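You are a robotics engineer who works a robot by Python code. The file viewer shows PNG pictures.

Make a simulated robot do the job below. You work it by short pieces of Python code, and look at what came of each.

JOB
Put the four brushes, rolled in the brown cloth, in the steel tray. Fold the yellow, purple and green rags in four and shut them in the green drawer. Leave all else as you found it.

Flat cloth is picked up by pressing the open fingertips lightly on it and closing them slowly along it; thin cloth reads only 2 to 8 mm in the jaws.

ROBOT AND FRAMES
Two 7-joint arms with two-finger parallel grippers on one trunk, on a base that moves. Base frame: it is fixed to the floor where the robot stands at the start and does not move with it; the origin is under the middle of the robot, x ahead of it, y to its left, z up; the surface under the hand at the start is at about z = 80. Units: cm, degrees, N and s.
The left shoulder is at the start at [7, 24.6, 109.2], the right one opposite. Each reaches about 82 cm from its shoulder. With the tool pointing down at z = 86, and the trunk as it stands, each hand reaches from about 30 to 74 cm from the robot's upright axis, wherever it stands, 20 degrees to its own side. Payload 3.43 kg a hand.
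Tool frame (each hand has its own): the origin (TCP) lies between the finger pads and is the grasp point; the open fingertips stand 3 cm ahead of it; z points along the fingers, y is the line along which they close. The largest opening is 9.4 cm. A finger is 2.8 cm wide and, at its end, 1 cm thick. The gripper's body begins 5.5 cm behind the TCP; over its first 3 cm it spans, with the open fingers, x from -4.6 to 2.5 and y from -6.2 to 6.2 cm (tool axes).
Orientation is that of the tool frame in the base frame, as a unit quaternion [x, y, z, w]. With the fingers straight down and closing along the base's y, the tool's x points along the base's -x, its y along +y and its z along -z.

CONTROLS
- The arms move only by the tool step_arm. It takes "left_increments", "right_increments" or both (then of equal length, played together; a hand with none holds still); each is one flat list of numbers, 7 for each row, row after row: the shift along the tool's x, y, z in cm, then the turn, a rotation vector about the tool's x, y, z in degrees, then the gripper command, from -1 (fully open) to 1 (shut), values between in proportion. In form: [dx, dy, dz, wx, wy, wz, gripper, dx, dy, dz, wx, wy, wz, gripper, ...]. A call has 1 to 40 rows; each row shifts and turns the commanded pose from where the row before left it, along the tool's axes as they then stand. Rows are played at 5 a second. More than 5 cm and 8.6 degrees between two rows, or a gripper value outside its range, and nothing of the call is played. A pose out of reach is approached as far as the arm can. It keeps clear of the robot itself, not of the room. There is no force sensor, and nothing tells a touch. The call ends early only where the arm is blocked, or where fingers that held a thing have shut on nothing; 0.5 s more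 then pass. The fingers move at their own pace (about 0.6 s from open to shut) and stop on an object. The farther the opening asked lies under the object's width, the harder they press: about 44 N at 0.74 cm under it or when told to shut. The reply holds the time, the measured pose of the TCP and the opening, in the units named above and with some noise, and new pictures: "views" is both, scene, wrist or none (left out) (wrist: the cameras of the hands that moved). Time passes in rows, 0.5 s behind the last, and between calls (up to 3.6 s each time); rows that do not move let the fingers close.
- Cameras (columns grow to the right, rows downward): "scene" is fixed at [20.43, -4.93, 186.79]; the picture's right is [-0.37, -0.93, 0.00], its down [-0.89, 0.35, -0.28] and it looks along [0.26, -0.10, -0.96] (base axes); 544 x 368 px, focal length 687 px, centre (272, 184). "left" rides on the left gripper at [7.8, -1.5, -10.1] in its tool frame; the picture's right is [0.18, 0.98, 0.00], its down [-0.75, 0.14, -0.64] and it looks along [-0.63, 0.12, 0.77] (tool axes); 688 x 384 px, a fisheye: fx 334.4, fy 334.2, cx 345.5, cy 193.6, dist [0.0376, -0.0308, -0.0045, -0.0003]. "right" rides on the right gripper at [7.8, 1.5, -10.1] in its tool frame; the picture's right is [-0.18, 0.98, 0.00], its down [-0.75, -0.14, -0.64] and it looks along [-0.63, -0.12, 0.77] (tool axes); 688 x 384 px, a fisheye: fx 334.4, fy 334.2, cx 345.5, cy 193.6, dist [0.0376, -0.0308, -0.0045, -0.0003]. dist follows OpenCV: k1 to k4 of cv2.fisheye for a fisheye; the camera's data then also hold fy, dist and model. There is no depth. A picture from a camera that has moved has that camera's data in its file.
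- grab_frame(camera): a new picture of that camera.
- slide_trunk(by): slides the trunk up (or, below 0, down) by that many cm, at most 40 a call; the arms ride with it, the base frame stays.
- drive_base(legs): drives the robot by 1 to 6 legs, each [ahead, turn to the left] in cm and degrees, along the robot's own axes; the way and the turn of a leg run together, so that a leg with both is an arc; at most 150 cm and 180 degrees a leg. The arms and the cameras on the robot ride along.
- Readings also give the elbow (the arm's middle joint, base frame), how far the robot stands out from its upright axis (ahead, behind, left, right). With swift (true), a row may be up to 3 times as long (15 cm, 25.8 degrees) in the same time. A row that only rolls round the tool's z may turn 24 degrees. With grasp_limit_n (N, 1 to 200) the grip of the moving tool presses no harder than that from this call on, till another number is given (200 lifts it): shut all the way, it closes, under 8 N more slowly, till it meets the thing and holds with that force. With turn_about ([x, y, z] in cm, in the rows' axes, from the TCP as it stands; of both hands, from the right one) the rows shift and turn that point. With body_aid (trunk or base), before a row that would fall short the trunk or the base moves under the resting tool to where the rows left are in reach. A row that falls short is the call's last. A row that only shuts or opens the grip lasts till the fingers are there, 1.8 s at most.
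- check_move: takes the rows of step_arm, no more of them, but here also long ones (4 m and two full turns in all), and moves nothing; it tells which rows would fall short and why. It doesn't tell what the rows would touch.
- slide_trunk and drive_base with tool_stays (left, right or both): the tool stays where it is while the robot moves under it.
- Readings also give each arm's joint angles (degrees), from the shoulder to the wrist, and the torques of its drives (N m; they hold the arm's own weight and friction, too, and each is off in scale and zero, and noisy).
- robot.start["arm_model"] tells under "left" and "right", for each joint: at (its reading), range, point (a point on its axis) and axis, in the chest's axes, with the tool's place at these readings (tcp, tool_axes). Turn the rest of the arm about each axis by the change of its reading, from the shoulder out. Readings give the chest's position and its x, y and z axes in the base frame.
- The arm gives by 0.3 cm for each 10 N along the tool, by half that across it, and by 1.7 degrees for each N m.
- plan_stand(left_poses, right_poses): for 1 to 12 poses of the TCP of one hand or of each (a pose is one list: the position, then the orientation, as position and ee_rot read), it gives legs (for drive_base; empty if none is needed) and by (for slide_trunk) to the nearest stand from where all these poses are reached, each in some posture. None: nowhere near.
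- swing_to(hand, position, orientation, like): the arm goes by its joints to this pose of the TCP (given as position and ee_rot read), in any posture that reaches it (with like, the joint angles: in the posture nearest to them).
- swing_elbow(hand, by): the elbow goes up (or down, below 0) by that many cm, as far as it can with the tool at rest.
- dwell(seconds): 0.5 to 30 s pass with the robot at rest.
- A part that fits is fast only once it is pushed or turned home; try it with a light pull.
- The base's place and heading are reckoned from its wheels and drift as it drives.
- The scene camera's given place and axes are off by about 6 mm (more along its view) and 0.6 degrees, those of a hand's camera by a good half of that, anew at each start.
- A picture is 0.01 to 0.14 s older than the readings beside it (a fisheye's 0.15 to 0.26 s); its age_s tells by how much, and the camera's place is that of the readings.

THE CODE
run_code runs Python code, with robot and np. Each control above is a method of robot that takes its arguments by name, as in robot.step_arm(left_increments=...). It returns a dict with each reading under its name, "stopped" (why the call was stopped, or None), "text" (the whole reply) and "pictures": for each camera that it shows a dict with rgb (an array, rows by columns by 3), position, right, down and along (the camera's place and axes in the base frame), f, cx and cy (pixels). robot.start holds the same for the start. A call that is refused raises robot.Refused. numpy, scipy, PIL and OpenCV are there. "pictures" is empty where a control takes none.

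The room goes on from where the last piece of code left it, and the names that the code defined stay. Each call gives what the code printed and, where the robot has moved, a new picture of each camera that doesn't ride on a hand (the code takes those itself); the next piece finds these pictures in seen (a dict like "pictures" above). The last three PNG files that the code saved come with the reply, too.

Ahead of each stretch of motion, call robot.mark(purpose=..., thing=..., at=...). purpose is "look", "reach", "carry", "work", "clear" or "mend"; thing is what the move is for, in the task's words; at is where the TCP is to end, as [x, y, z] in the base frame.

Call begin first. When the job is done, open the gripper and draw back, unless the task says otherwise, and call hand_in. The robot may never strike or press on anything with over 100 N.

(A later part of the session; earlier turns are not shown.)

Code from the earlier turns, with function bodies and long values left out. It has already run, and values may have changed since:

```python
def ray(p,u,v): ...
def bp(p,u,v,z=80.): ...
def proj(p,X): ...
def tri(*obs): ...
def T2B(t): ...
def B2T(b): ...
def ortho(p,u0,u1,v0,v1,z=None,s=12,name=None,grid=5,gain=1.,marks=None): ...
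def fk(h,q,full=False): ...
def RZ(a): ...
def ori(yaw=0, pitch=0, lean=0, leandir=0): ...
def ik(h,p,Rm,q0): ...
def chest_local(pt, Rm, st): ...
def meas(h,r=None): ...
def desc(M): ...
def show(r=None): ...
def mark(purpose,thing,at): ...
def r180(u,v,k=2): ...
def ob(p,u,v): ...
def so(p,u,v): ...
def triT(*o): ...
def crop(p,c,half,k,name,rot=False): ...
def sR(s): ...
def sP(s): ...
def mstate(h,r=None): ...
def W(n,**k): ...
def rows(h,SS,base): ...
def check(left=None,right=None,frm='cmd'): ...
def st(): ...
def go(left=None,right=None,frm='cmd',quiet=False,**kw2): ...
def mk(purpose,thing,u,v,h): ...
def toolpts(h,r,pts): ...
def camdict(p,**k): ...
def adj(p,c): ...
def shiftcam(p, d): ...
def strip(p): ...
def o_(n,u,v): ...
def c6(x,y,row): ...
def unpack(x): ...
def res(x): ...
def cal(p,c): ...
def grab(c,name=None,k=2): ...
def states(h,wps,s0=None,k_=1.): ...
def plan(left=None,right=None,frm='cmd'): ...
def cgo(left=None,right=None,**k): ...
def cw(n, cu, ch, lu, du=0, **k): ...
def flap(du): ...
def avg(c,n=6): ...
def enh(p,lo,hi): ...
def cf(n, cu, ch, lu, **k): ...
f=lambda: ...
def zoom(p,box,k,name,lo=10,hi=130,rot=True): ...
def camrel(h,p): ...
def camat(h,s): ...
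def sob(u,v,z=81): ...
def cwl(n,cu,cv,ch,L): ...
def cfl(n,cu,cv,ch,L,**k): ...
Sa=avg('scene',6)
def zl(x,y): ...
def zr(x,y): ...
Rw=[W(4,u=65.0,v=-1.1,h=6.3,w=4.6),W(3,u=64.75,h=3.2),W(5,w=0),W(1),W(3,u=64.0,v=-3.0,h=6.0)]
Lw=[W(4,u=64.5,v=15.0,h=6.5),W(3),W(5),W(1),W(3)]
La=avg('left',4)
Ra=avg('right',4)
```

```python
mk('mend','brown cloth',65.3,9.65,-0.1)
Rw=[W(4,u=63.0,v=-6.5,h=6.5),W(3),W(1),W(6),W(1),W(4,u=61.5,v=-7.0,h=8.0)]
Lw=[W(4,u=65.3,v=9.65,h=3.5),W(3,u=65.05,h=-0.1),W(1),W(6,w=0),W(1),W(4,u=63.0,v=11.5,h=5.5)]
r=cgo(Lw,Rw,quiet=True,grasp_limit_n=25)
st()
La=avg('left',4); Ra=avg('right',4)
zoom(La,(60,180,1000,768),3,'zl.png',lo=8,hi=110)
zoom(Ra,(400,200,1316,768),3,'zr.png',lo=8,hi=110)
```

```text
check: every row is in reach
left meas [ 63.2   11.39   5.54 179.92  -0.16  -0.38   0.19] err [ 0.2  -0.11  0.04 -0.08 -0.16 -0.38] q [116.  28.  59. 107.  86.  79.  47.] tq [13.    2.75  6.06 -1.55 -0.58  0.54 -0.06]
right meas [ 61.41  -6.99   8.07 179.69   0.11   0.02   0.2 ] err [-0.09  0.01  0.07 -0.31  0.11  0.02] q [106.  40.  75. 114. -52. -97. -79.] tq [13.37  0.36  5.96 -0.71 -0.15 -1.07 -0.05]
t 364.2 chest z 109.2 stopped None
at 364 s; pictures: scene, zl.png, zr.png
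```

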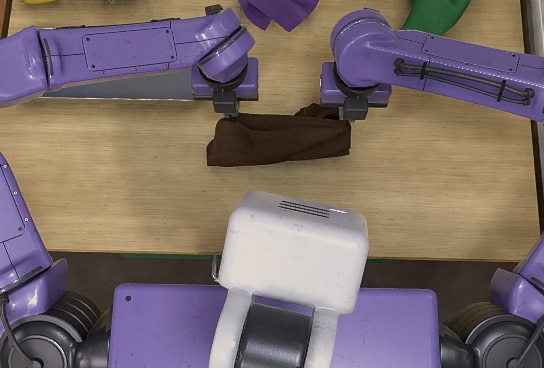

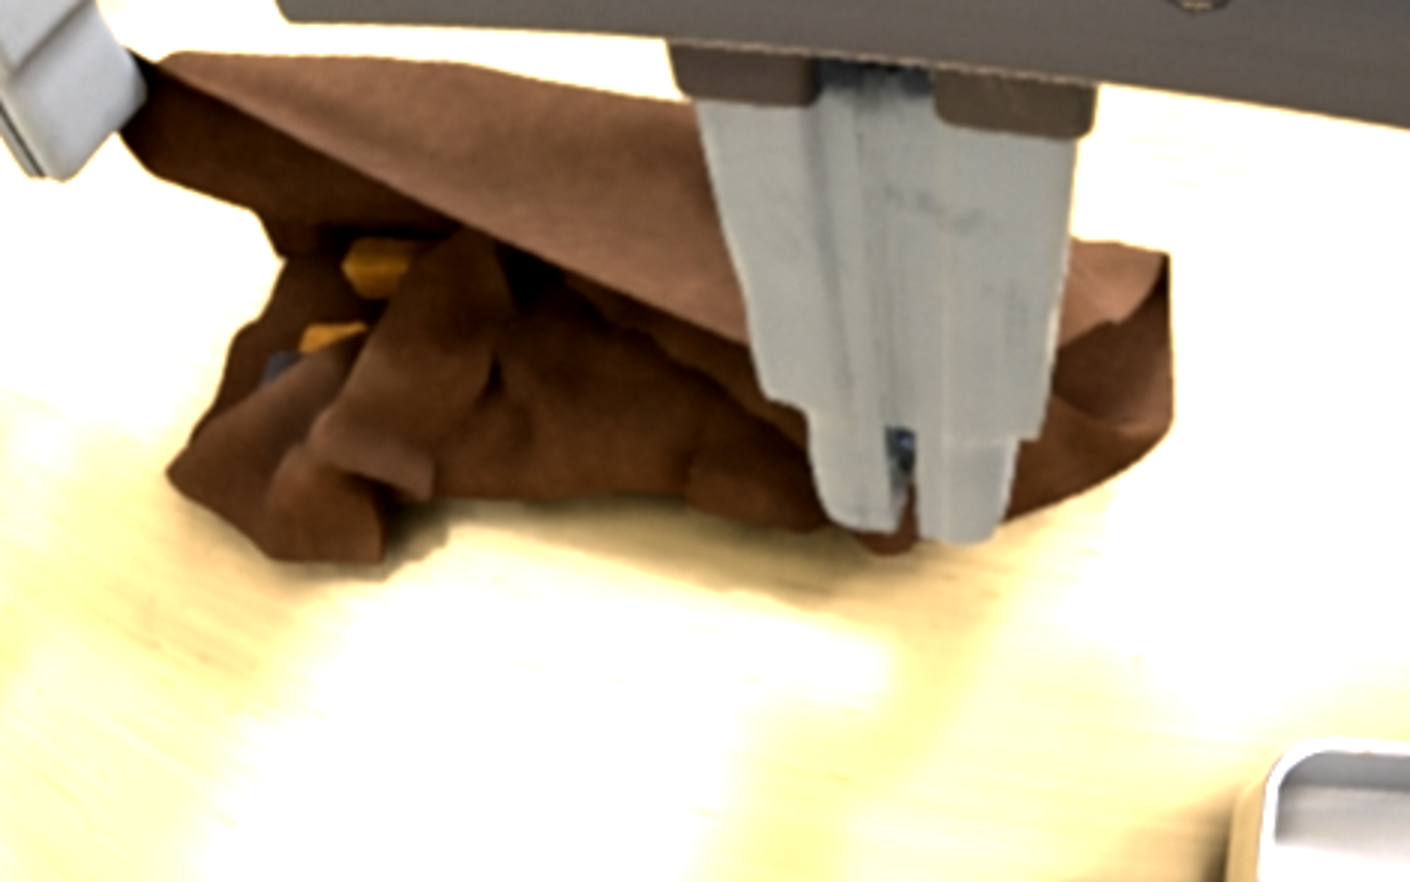

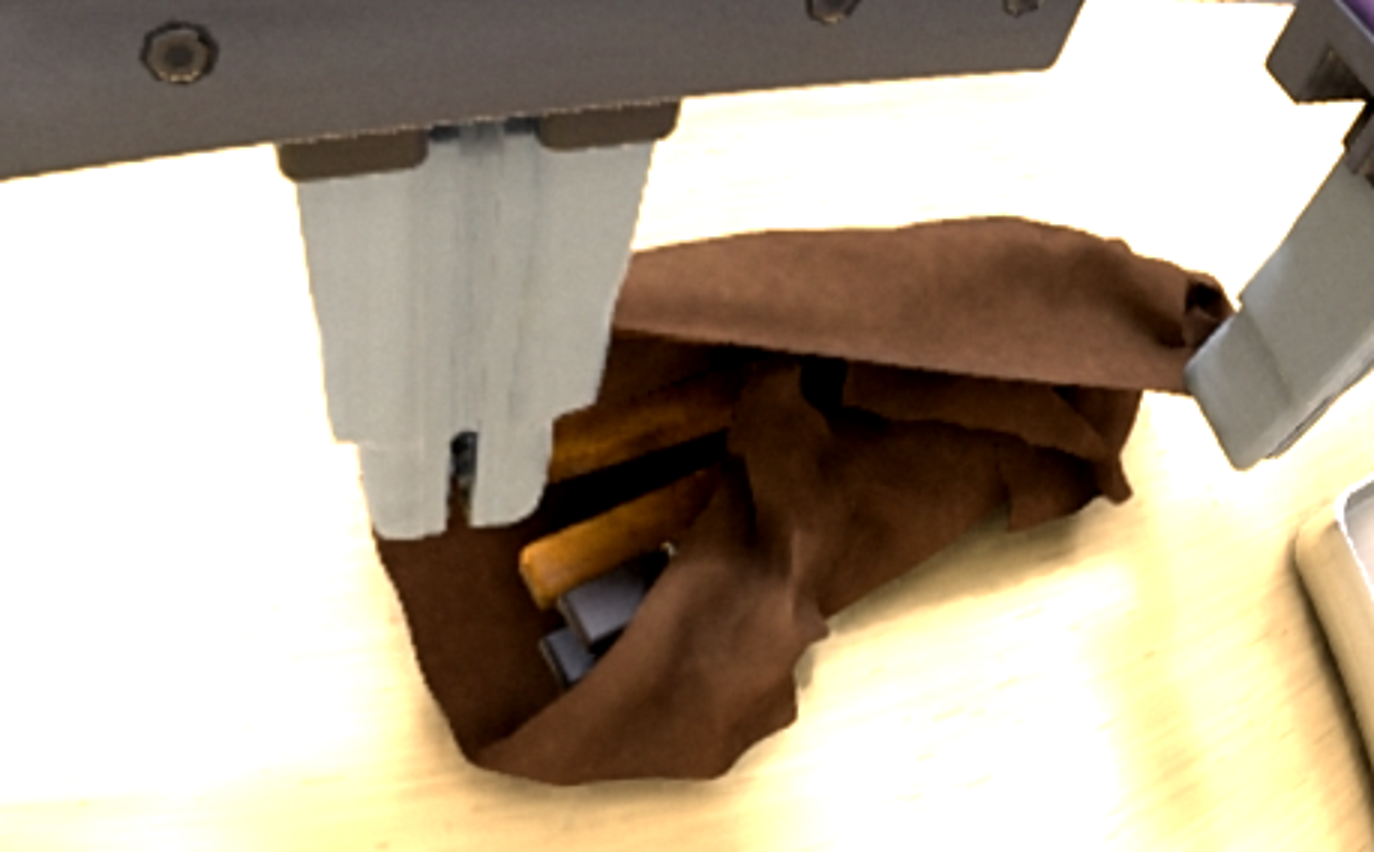

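```python
mk('mend','brown cloth',53.0,39.0,34.0)
def two(wps,sep,vc=None):
    Lw=[];Rw=[]
    for w in wps:
        w=dict(w); n=w.pop('n'); s=w.pop('sep',sep)
        if 'v' in w:
            v=w.pop('v'); Lw.append(W(n,v=v+s/2,**w)); Rw.append(W(n,v=v-s/2,**w))
        else:
            Lw.append(W(n,**w)); Rw.append(W(n,**w))
    return Lw,Rw
Lw,Rw=two([dict(n=4,u=56,v=3.0,h=11,lu=0),dict(n=5,u=50,v=11,h=9,lu=-5),dict(n=9,u=50,v=32,h=10),dict(n=5,u=52.5,v=32,h=18,lu=0),dict(n=9,u=52.5,v=31,h=33),dict(n=2)],18.0)
r=cgo(Lw,Rw,quiet=True)
st()
grab('left','l.png'); grab('right','r.png'); S=grab('scene','s.png')
```

```text
check: every row is in reach
left meas [ 52.73  40.01  32.97 180.03  -0.25   0.07   0.19] err [ 0.23  0.01 -0.03  0.03 -0.25  0.07] q [168.  76.  51. 113.  46. 165. -37.] tq [  6.7  -12.19   6.28  -2.29  -0.09  -0.05  -0.03]
right meas [ 52.44  22.    33.   180.03  -0.25   0.07   0.2 ] err [-0.06 -0.    0.    0.03 -0.25  0.07] q [ 129.  -17.   94.   59.   -8. -127.  -53.] tq [ 9.95  6.04  4.23 -3.6   0.04 -0.27  0.01]
t 371.0 chest z 109.2 stopped None
at 372 s; pictures: scene, l.png, r.png, s.png
```

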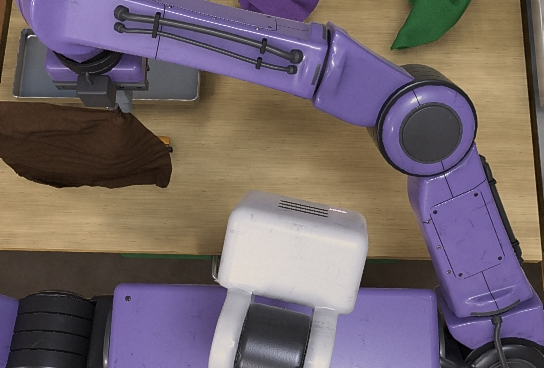

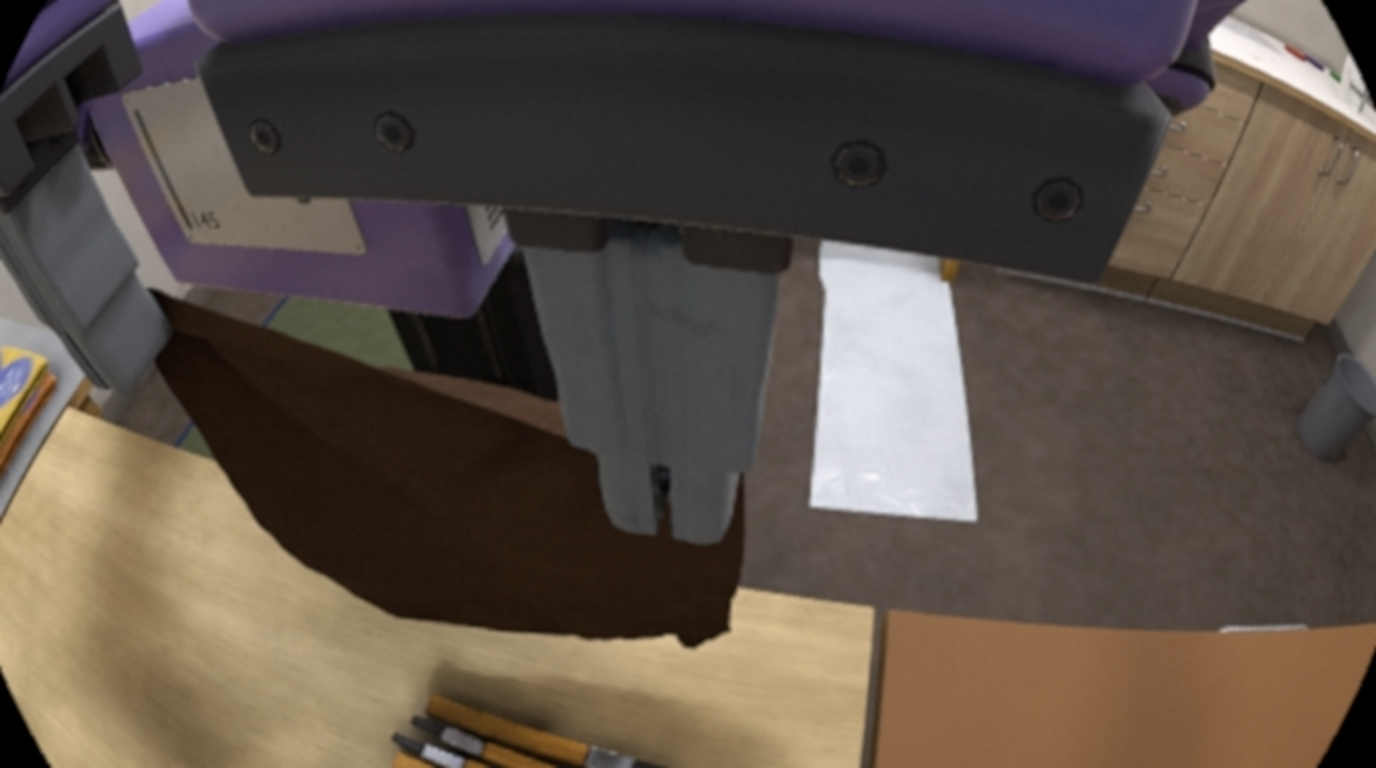

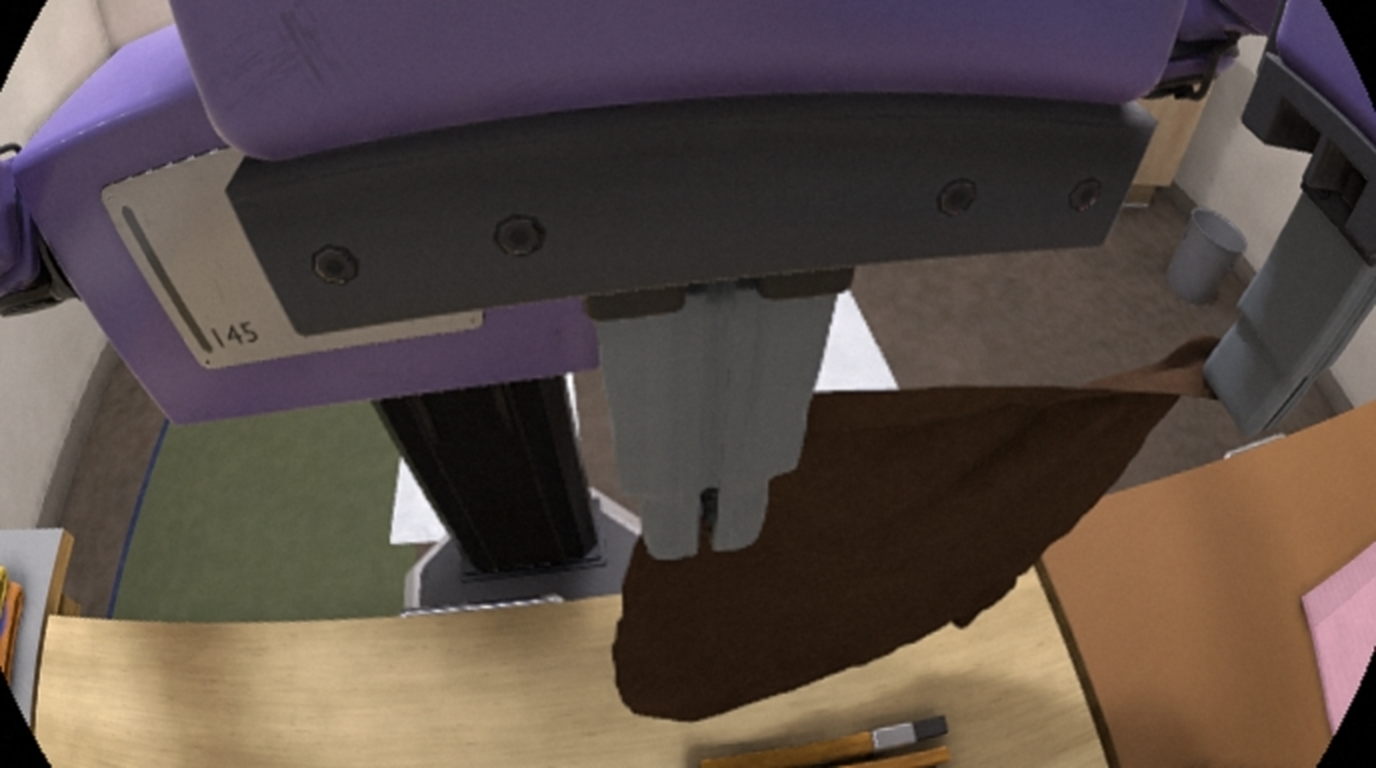

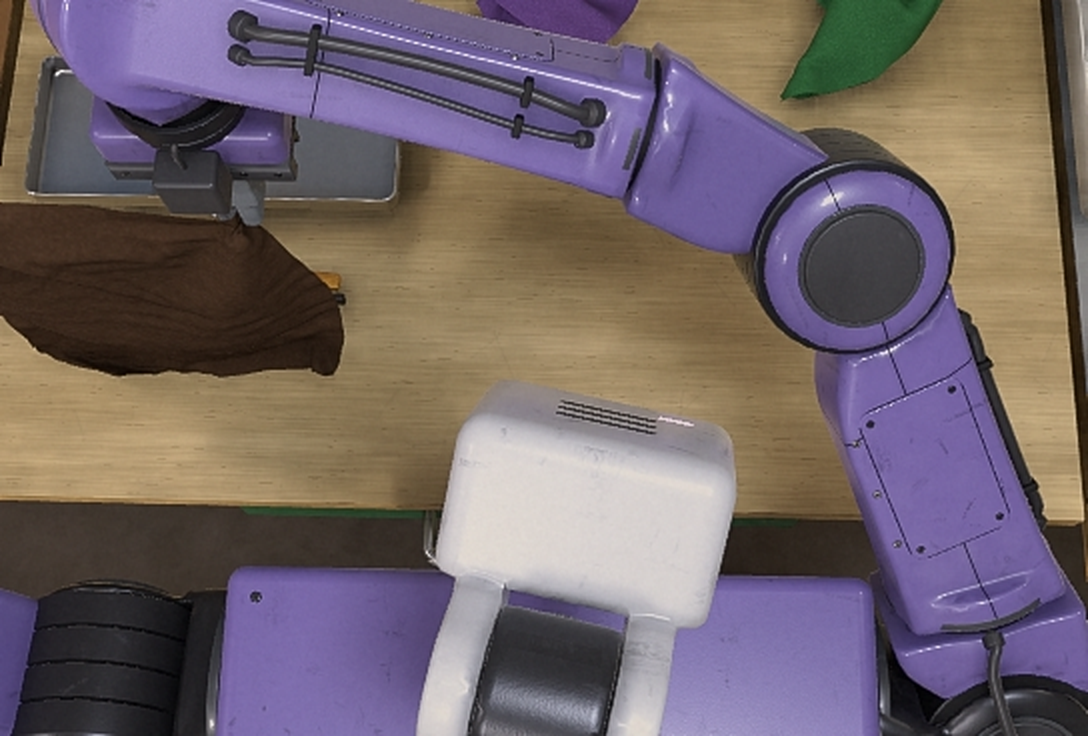

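```python
mk('mend','brown cloth',76.0,12.0,0.5)
Lw,Rw=two([dict(n=10,u=46.0,v=3.0,h=32,lu=0),dict(n=3,u=45.5,h=29.5),dict(n=2,u=46.5,h=27.0),dict(n=12,u=70.5,h=4.0),dict(n=4,u=75.5,h=1.0,lu=8),dict(n=1,u=76.0,h=0.8)],18.0)
r=cgo(Lw,Rw,quiet=True)
st()
S=grab('scene','s.png')
```

```text
check: every row is in reach
left meas [ 76.21  12.06   0.74 179.98   7.96  -0.04   0.19] err [ 0.21  0.06 -0.06 -0.02 -0.04 -0.04] q [97. 23. 70. 81. 69. 82. 34.] tq [15.21  0.26  7.99 -1.19 -0.41 -0.21 -0.02]
right meas [ 75.85  -6.11   0.83 179.98   7.87  -0.17   0.19] err [-0.15 -0.11  0.03 -0.02 -0.13 -0.17] q [ 80.  28.  92.  83. -74. -99. -93.] tq [15.67 -1.01  6.8   1.21 -0.28 -0.16 -0.06]
t 379.1 chest z 109.25 stopped None
at 379 s; pictures: scene, s.png
```

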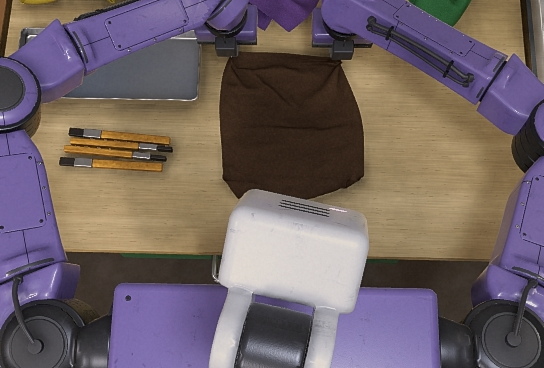

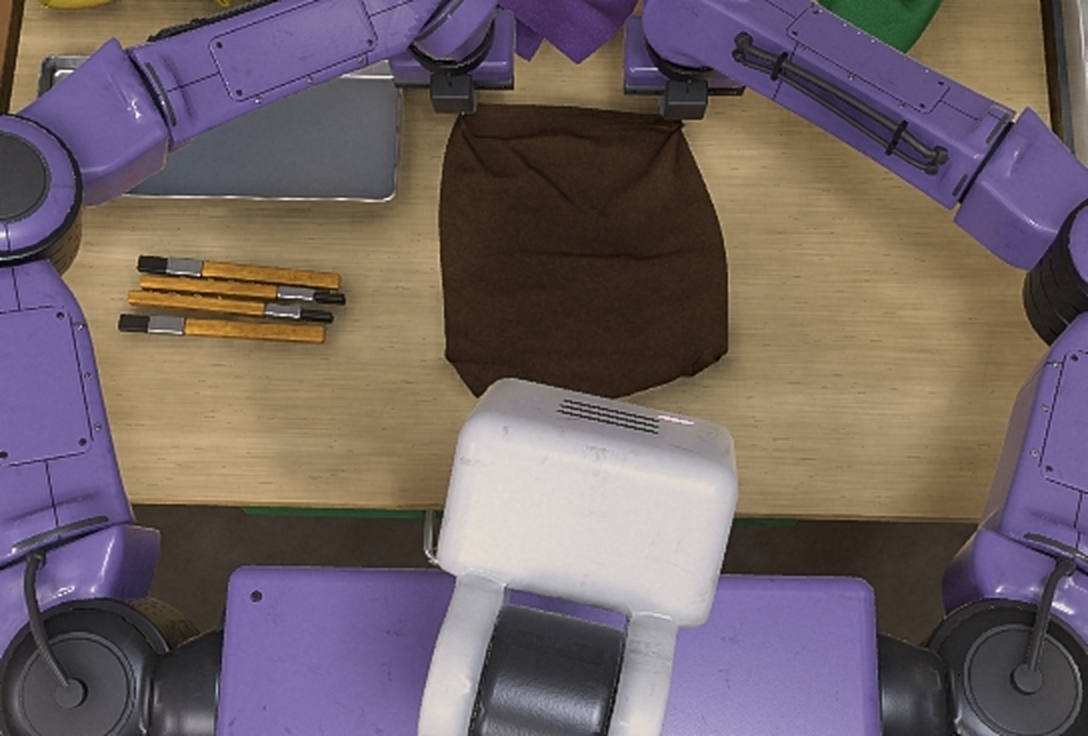

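```python
Sa=avg('scene',8); La=avg('left',6); Ra=avg('right',6)
ortho(enh(Sa,10,140),44,80,-14,44,z=80.4,s=22,grid=2,name='os.png')
grab('left','l.png'); grab('right','r.png')
```

```text
at 379 s; pictures: os.png, l.png, r.png
```

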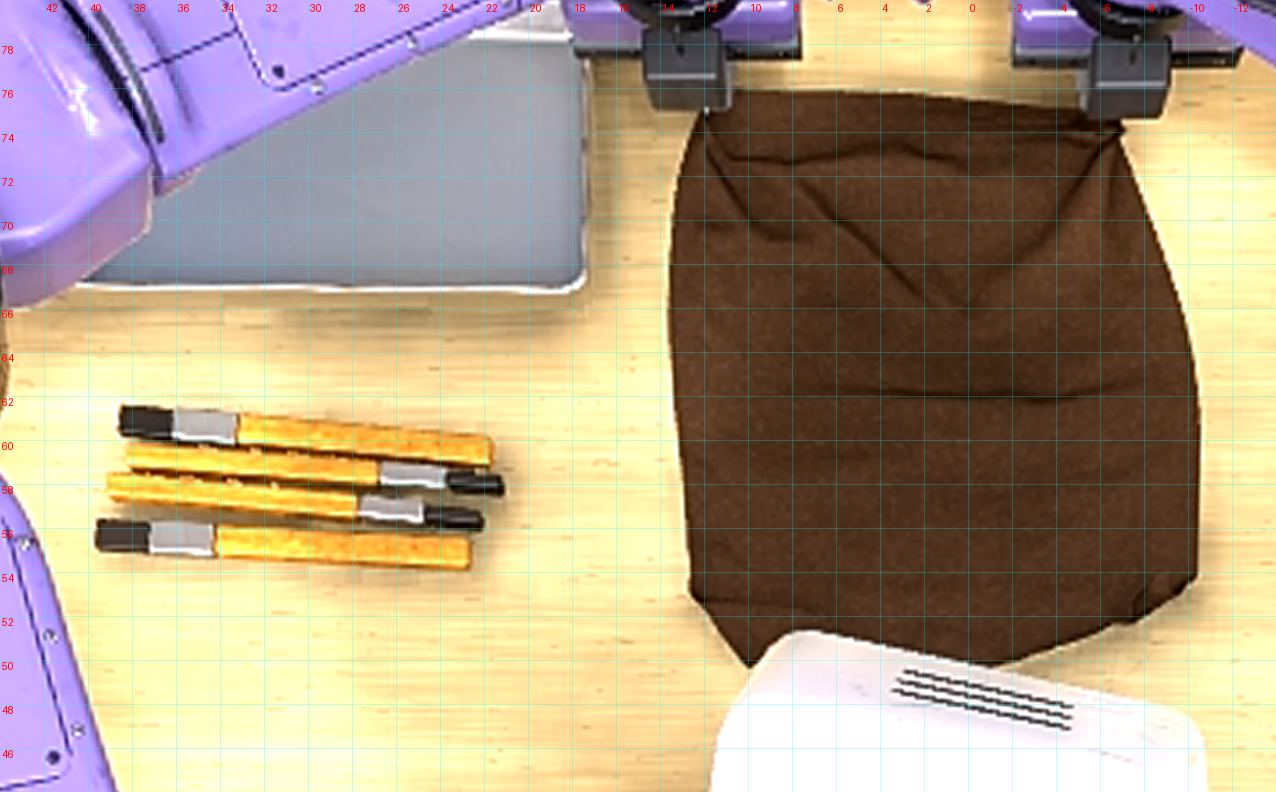

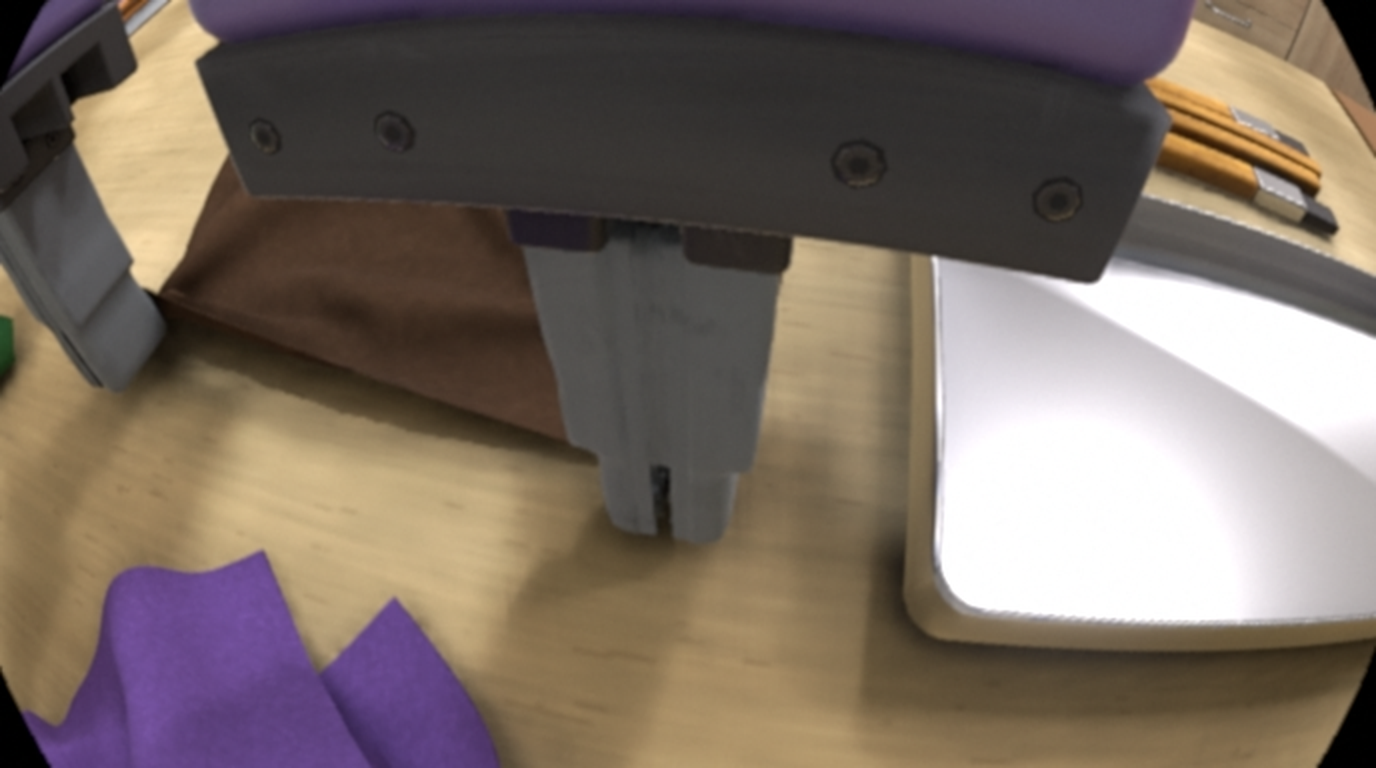

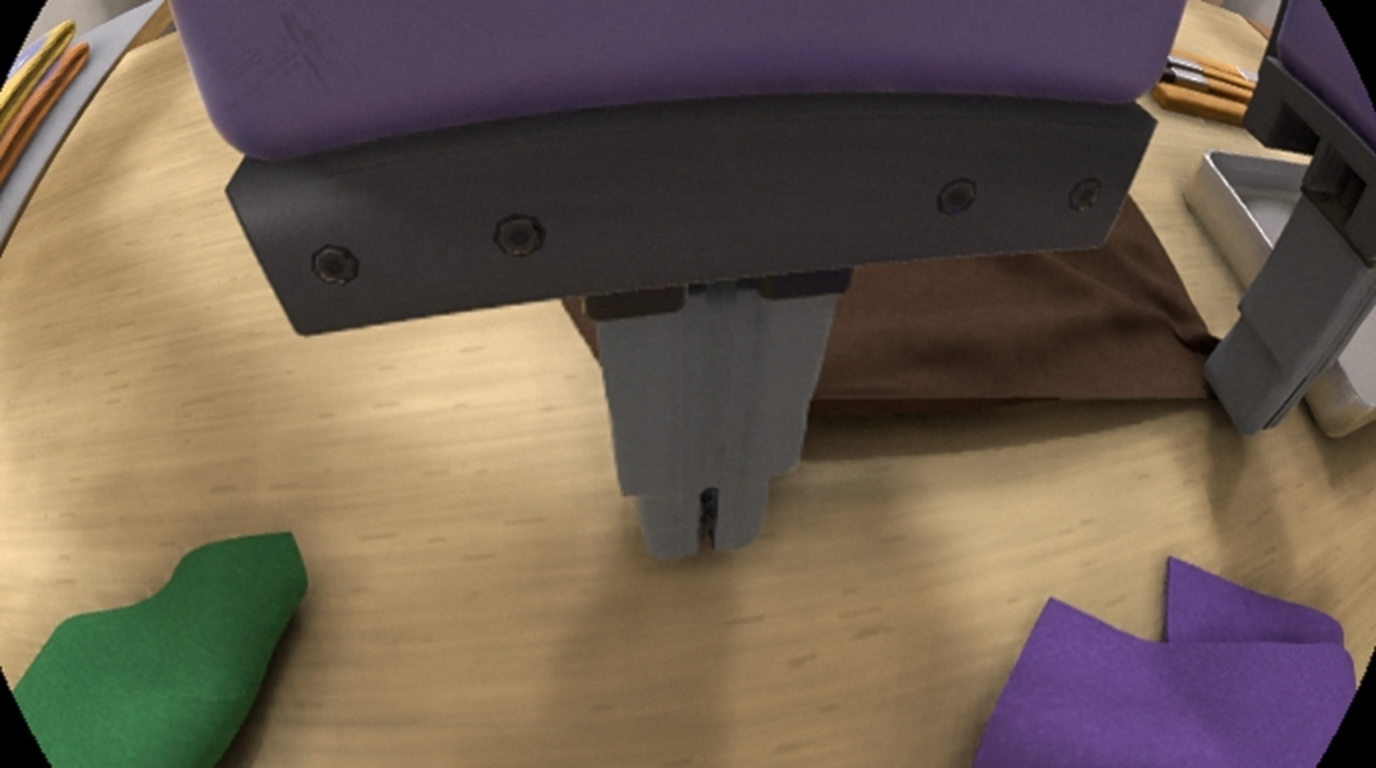

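```python
mk('mend','brown cloth',76.5,12.0,0.6)
Lw,Rw=two([dict(n=10,u=50.0,v=3.5,h=27,lu=0),dict(n=4,u=41.5,h=30.5,lu=-6),dict(n=2,u=39.5,h=29),dict(n=3,u=39.5,h=22.5),dict(n=7,u=53.5,h=21.0,lu=0),dict(n=9,u=71.5,h=4.0),dict(n=4,u=76.5,h=0.9,lu=8)],18.0)
r=cgo(Lw,Rw,quiet=True)
st()
Sa=avg('scene',6)
ortho(enh(Sa,10,140),44,80,-14,44,z=80.4,s=22,grid=2,name='os.png')
```

```text
check: every row is in reach
left meas [ 76.79  12.52   0.86 180.1    7.83   0.06   0.19] err [ 0.29  0.02 -0.04  0.1  -0.17  0.06] q [98. 22. 68. 80. 71. 81. 33.] tq [15.07  0.23  7.63 -1.08 -0.42 -0.21 -0.01]
right meas [ 76.41  -5.62   0.95 179.98   7.85  -0.06   0.19] err [-0.09 -0.12  0.05 -0.02 -0.15 -0.06] q [ 82.  26.  91.  81. -74. -98. -94.] tq [15.77 -0.53  6.85  1.51 -0.27 -0.18 -0.04]
t 387.6 chest z 109.23 stopped None
at 388 s; pictures: scene, os.png
```

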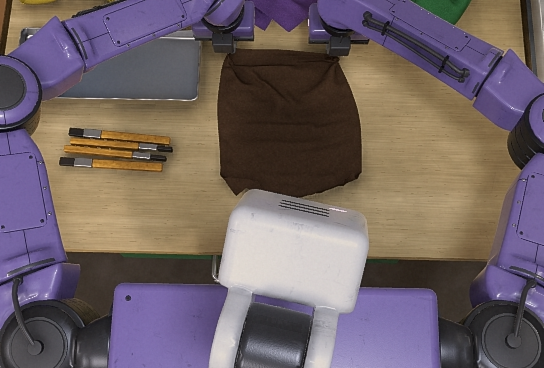

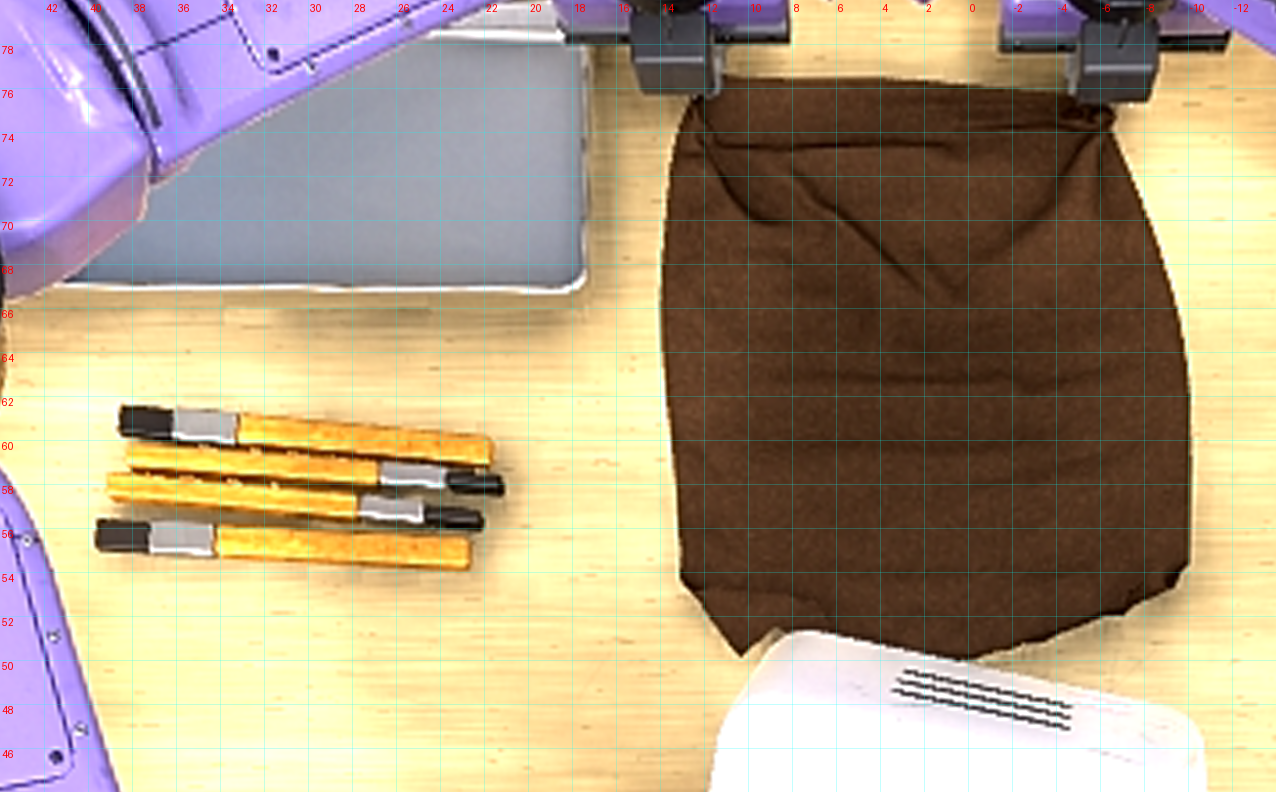

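```python
mk('reach','brushes',57.6,30.4,4.5)
Lw=[W(2,h=0.25,lu=3),W(4,w=4.5,v=13.0),W(2,h=4.5,u=76),W(12,u=57.6,v=30.4,h=5.0,yaw=265.6,lu=0,w=8.4)]
Rw=[W(2,h=0.25,lu=3),W(4,w=4.5,v=-6.0),W(2,h=4.5,u=76),W(12,u=73.0,v=-14,h=6.0,lu=5,w=3.0)]
r=cgo(Lw,Rw,quiet=True)
st()
Sa=avg('scene',6); La=avg('left',4); Ra=avg('right',4)
ortho(enh(Sa,10,140),44,80,-14,44,z=80.4,s=22,grid=2,name='os.png')
grab('left','l.png');
ortho(La,50,66,20,42,z=80.9,s=40,grid=1,name='ol.png')
```

```text
check: every row is in reach
left meas [ 57.83  30.41   4.94 265.94  -0.13  -0.19   8.38] err [ 0.23  0.01 -0.06  0.34 -0.13 -0.19] q [109.  73.  65. 128.  61.  98. 109.] tq [ 9.05 -3.01  7.74 -0.18 -0.21  0.04 -0.02]
right meas [ 72.92 -14.09   6.07 179.89   4.79   0.02   2.89] err [-0.08 -0.09  0.07 -0.11 -0.21  0.02] q [  87.   43.   92.   95.  -63. -105.  -95.] tq [15.14 -1.29  7.03  0.61 -0.06 -0.24 -0.02]
t 393.0 chest z 109.31 stopped None
Traceback (most recent call last):
  File "code92", line 9, in <module>
    ortho(La,50,66,20,42,z=80.9,s=40,grid=1,name='ol.png')
    ~~~~~^^^^^^^^^^^^^^^^^^^^^^^^^^^^^^^^^^^^^^^^^^^^^^^^^
  File "code3", line 14, in ortho
    I=Image.fromarray(im); d=ImageDraw.Draw(I,'RGBA')
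TypeError: Cannot handle this data type: (1, 1, 3), <f4
at 393 s; pictures: scene, os.png, l.png
```

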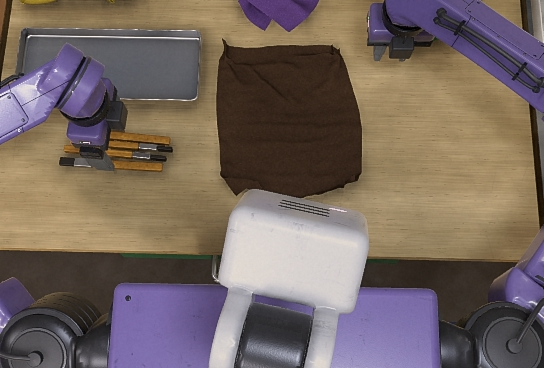

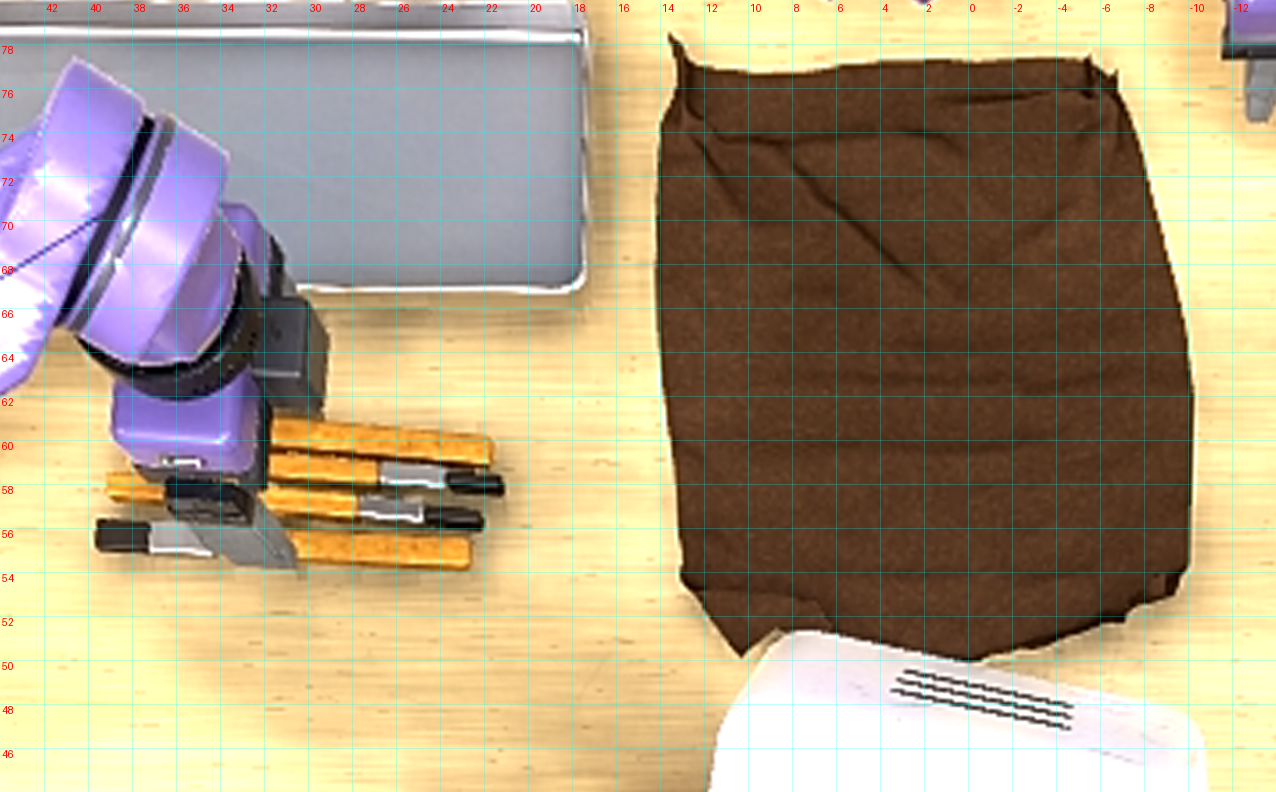

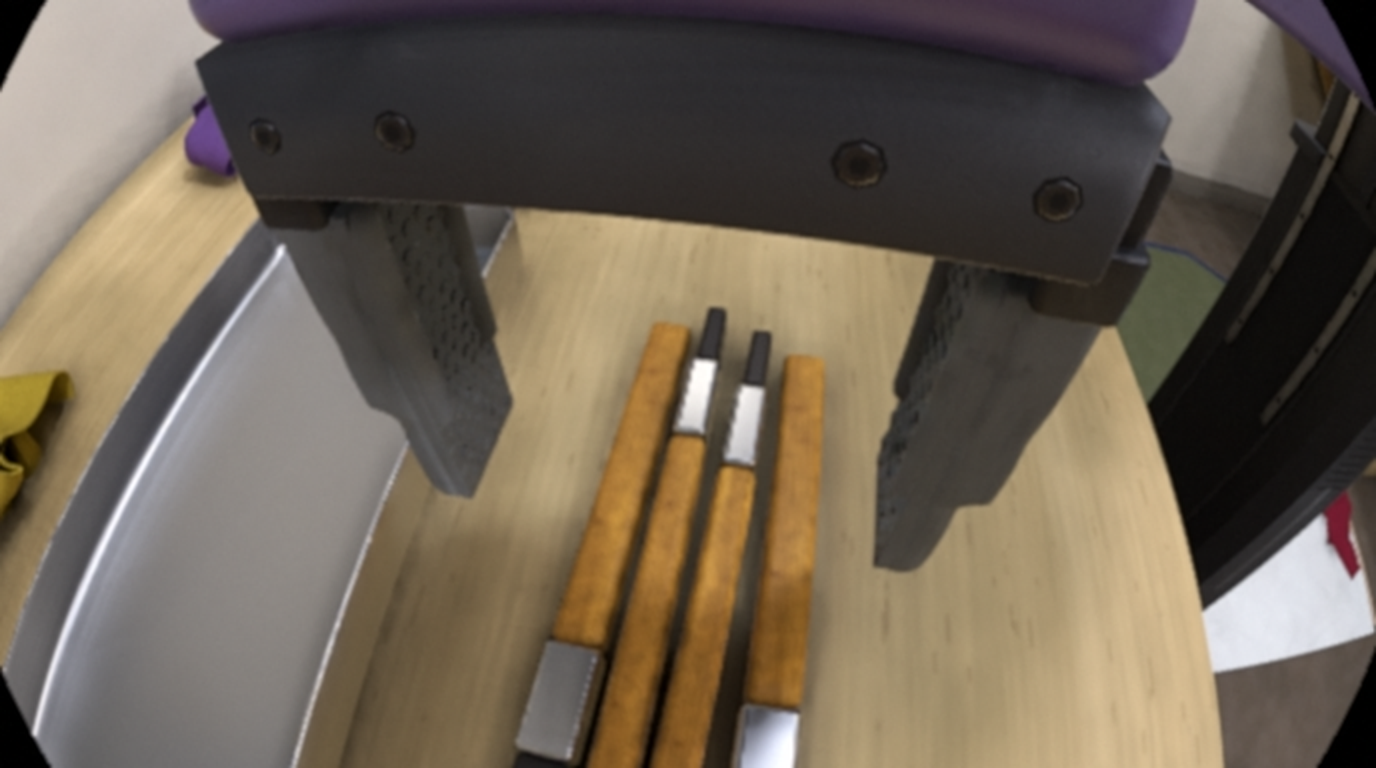

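```python
mk('reach','brushes',57.6,30.5,0.2)
Lw=[W(4,u=57.45,v=30.5,h=0.2),W(7,w=3.6),W(3),W(3,h=2.2)]
r=cgo(Lw,None,quiet=True,grasp_limit_n=10)
st()
grab('left','l.png')
```

```text
check: every row is in reach
left meas [ 57.66  30.53   2.17 265.85  -0.13  -0.19   4.96] err [ 0.21  0.03 -0.03  0.25 -0.13 -0.19] q [106.  73.  63. 127.  59.  93. 112.] tq [ 9.5  -1.69  7.75  0.39 -0.08  0.06 -0.03]
right meas [ 72.93 -14.08   6.08 179.89   4.79   0.02   2.89] err [-0.07 -0.08  0.08 -0.11 -0.21  0.02] q [  87.   43.   92.   95.  -63. -105.  -95.] tq [14.67 -0.79  7.08  0.99 -0.13 -0.18 -0.01]
t 413.0 chest z 109.31 stopped None
at 413 s; pictures: scene, l.png
```

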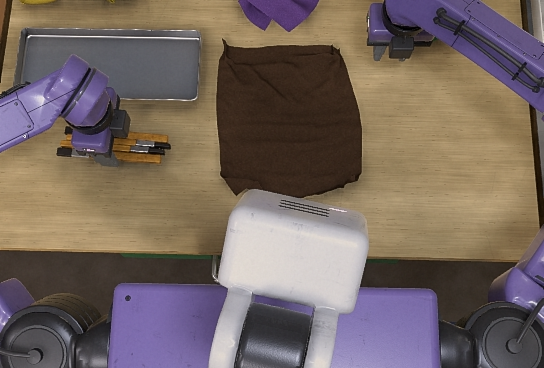

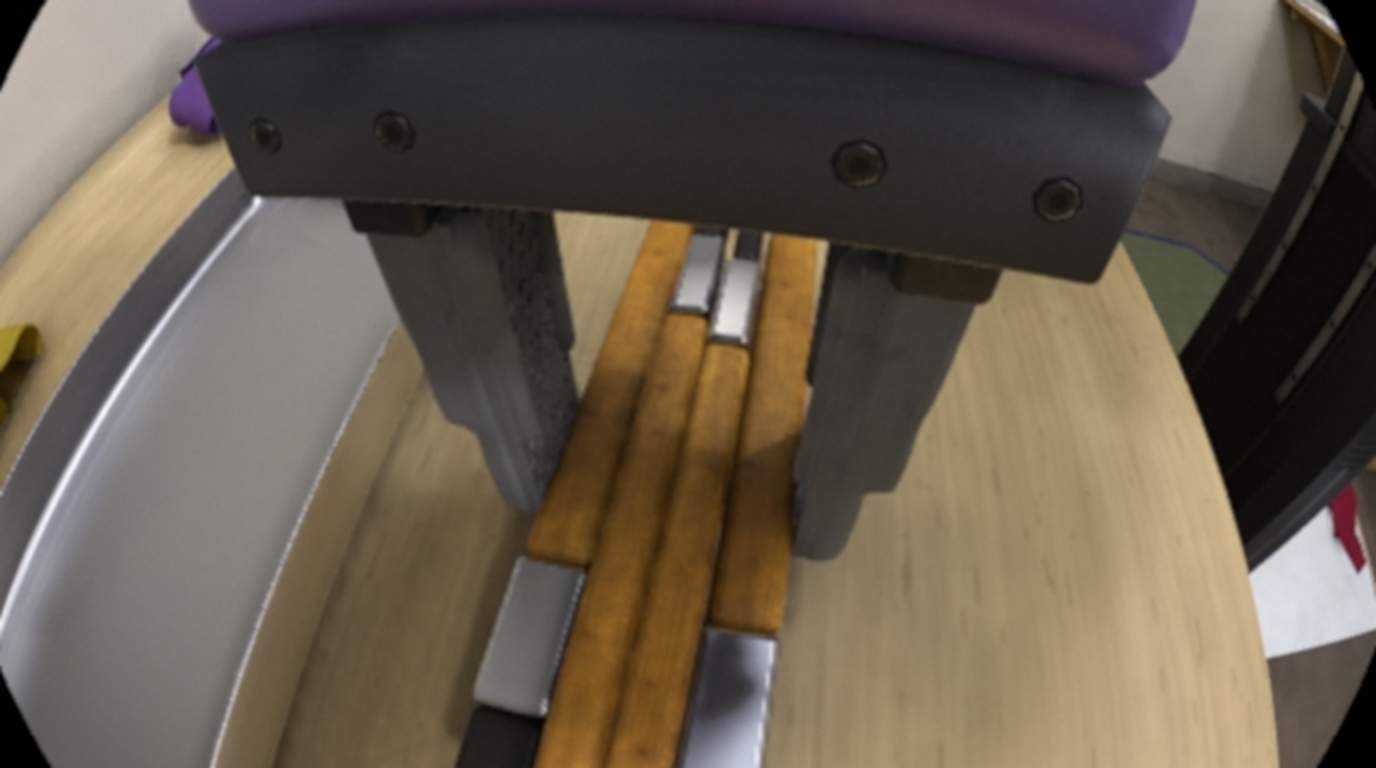

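```python
mk('carry','brushes',66.5,2.6,0.55)
Lw=[W(7,u=59.5,v=12,h=4.0,yaw=269),W(5,u=66.0,v=3.2,h=2.6,yaw=270),W(3,u=66.4,v=2.6,h=0.6),W(1)]
r=cgo(Lw,None,quiet=True)
mk('clear','brushes',66.4,2.6,5)
r=go([W(3,w=6.2),W(3,h=4.5)],None,quiet=True)
mk('reach','brown cloth',77.5,13.0,5.5)
r=cgo([W(12,u=77.0,v=12.6,h=5.5,yaw=180,lu=12,w=3.4)],[W(12,u=77.0,v=-5.5,h=5.5,yaw=180,lu=12,w=3.4)],quiet=True)
st()
Sa=avg('scene',3); La=avg('left',3); Ra=avg('right',3)
ortho(enh(Sa,10,140),44,82,-14,20,z=80.4,s=24,grid=2,name='os.png')
zoom(La,(60,180,1000,768),3,'zl.png',lo=8,hi=130)
zoom(Ra,(400,200,1316,768),3,'zr.png',lo=8,hi=130)
```

```text
check: every row is in reach
check: every row is in reach
left meas [ 77.28  12.62   5.39 180.14  12.09  -0.13   3.46] err [ 0.28  0.02 -0.11  0.14  0.09 -0.13] q [104.  24.  67.  84.  71.  81.  36.] tq [15.64  1.24  8.05 -1.2  -0.42 -0.19 -0.02]
right meas [ 76.96  -5.58   5.55 179.91  11.82   0.03   3.19] err [-0.04 -0.08  0.05 -0.09 -0.18  0.03] q [  86.   28.   92.   85.  -73. -100.  -91.] tq [16.46 -1.33  6.74  1.3  -0.26 -0.12  0.02]
t 427.8 chest z 109.26 stopped None
at 428 s; pictures: scene, os.png, zl.png, zr.png
```

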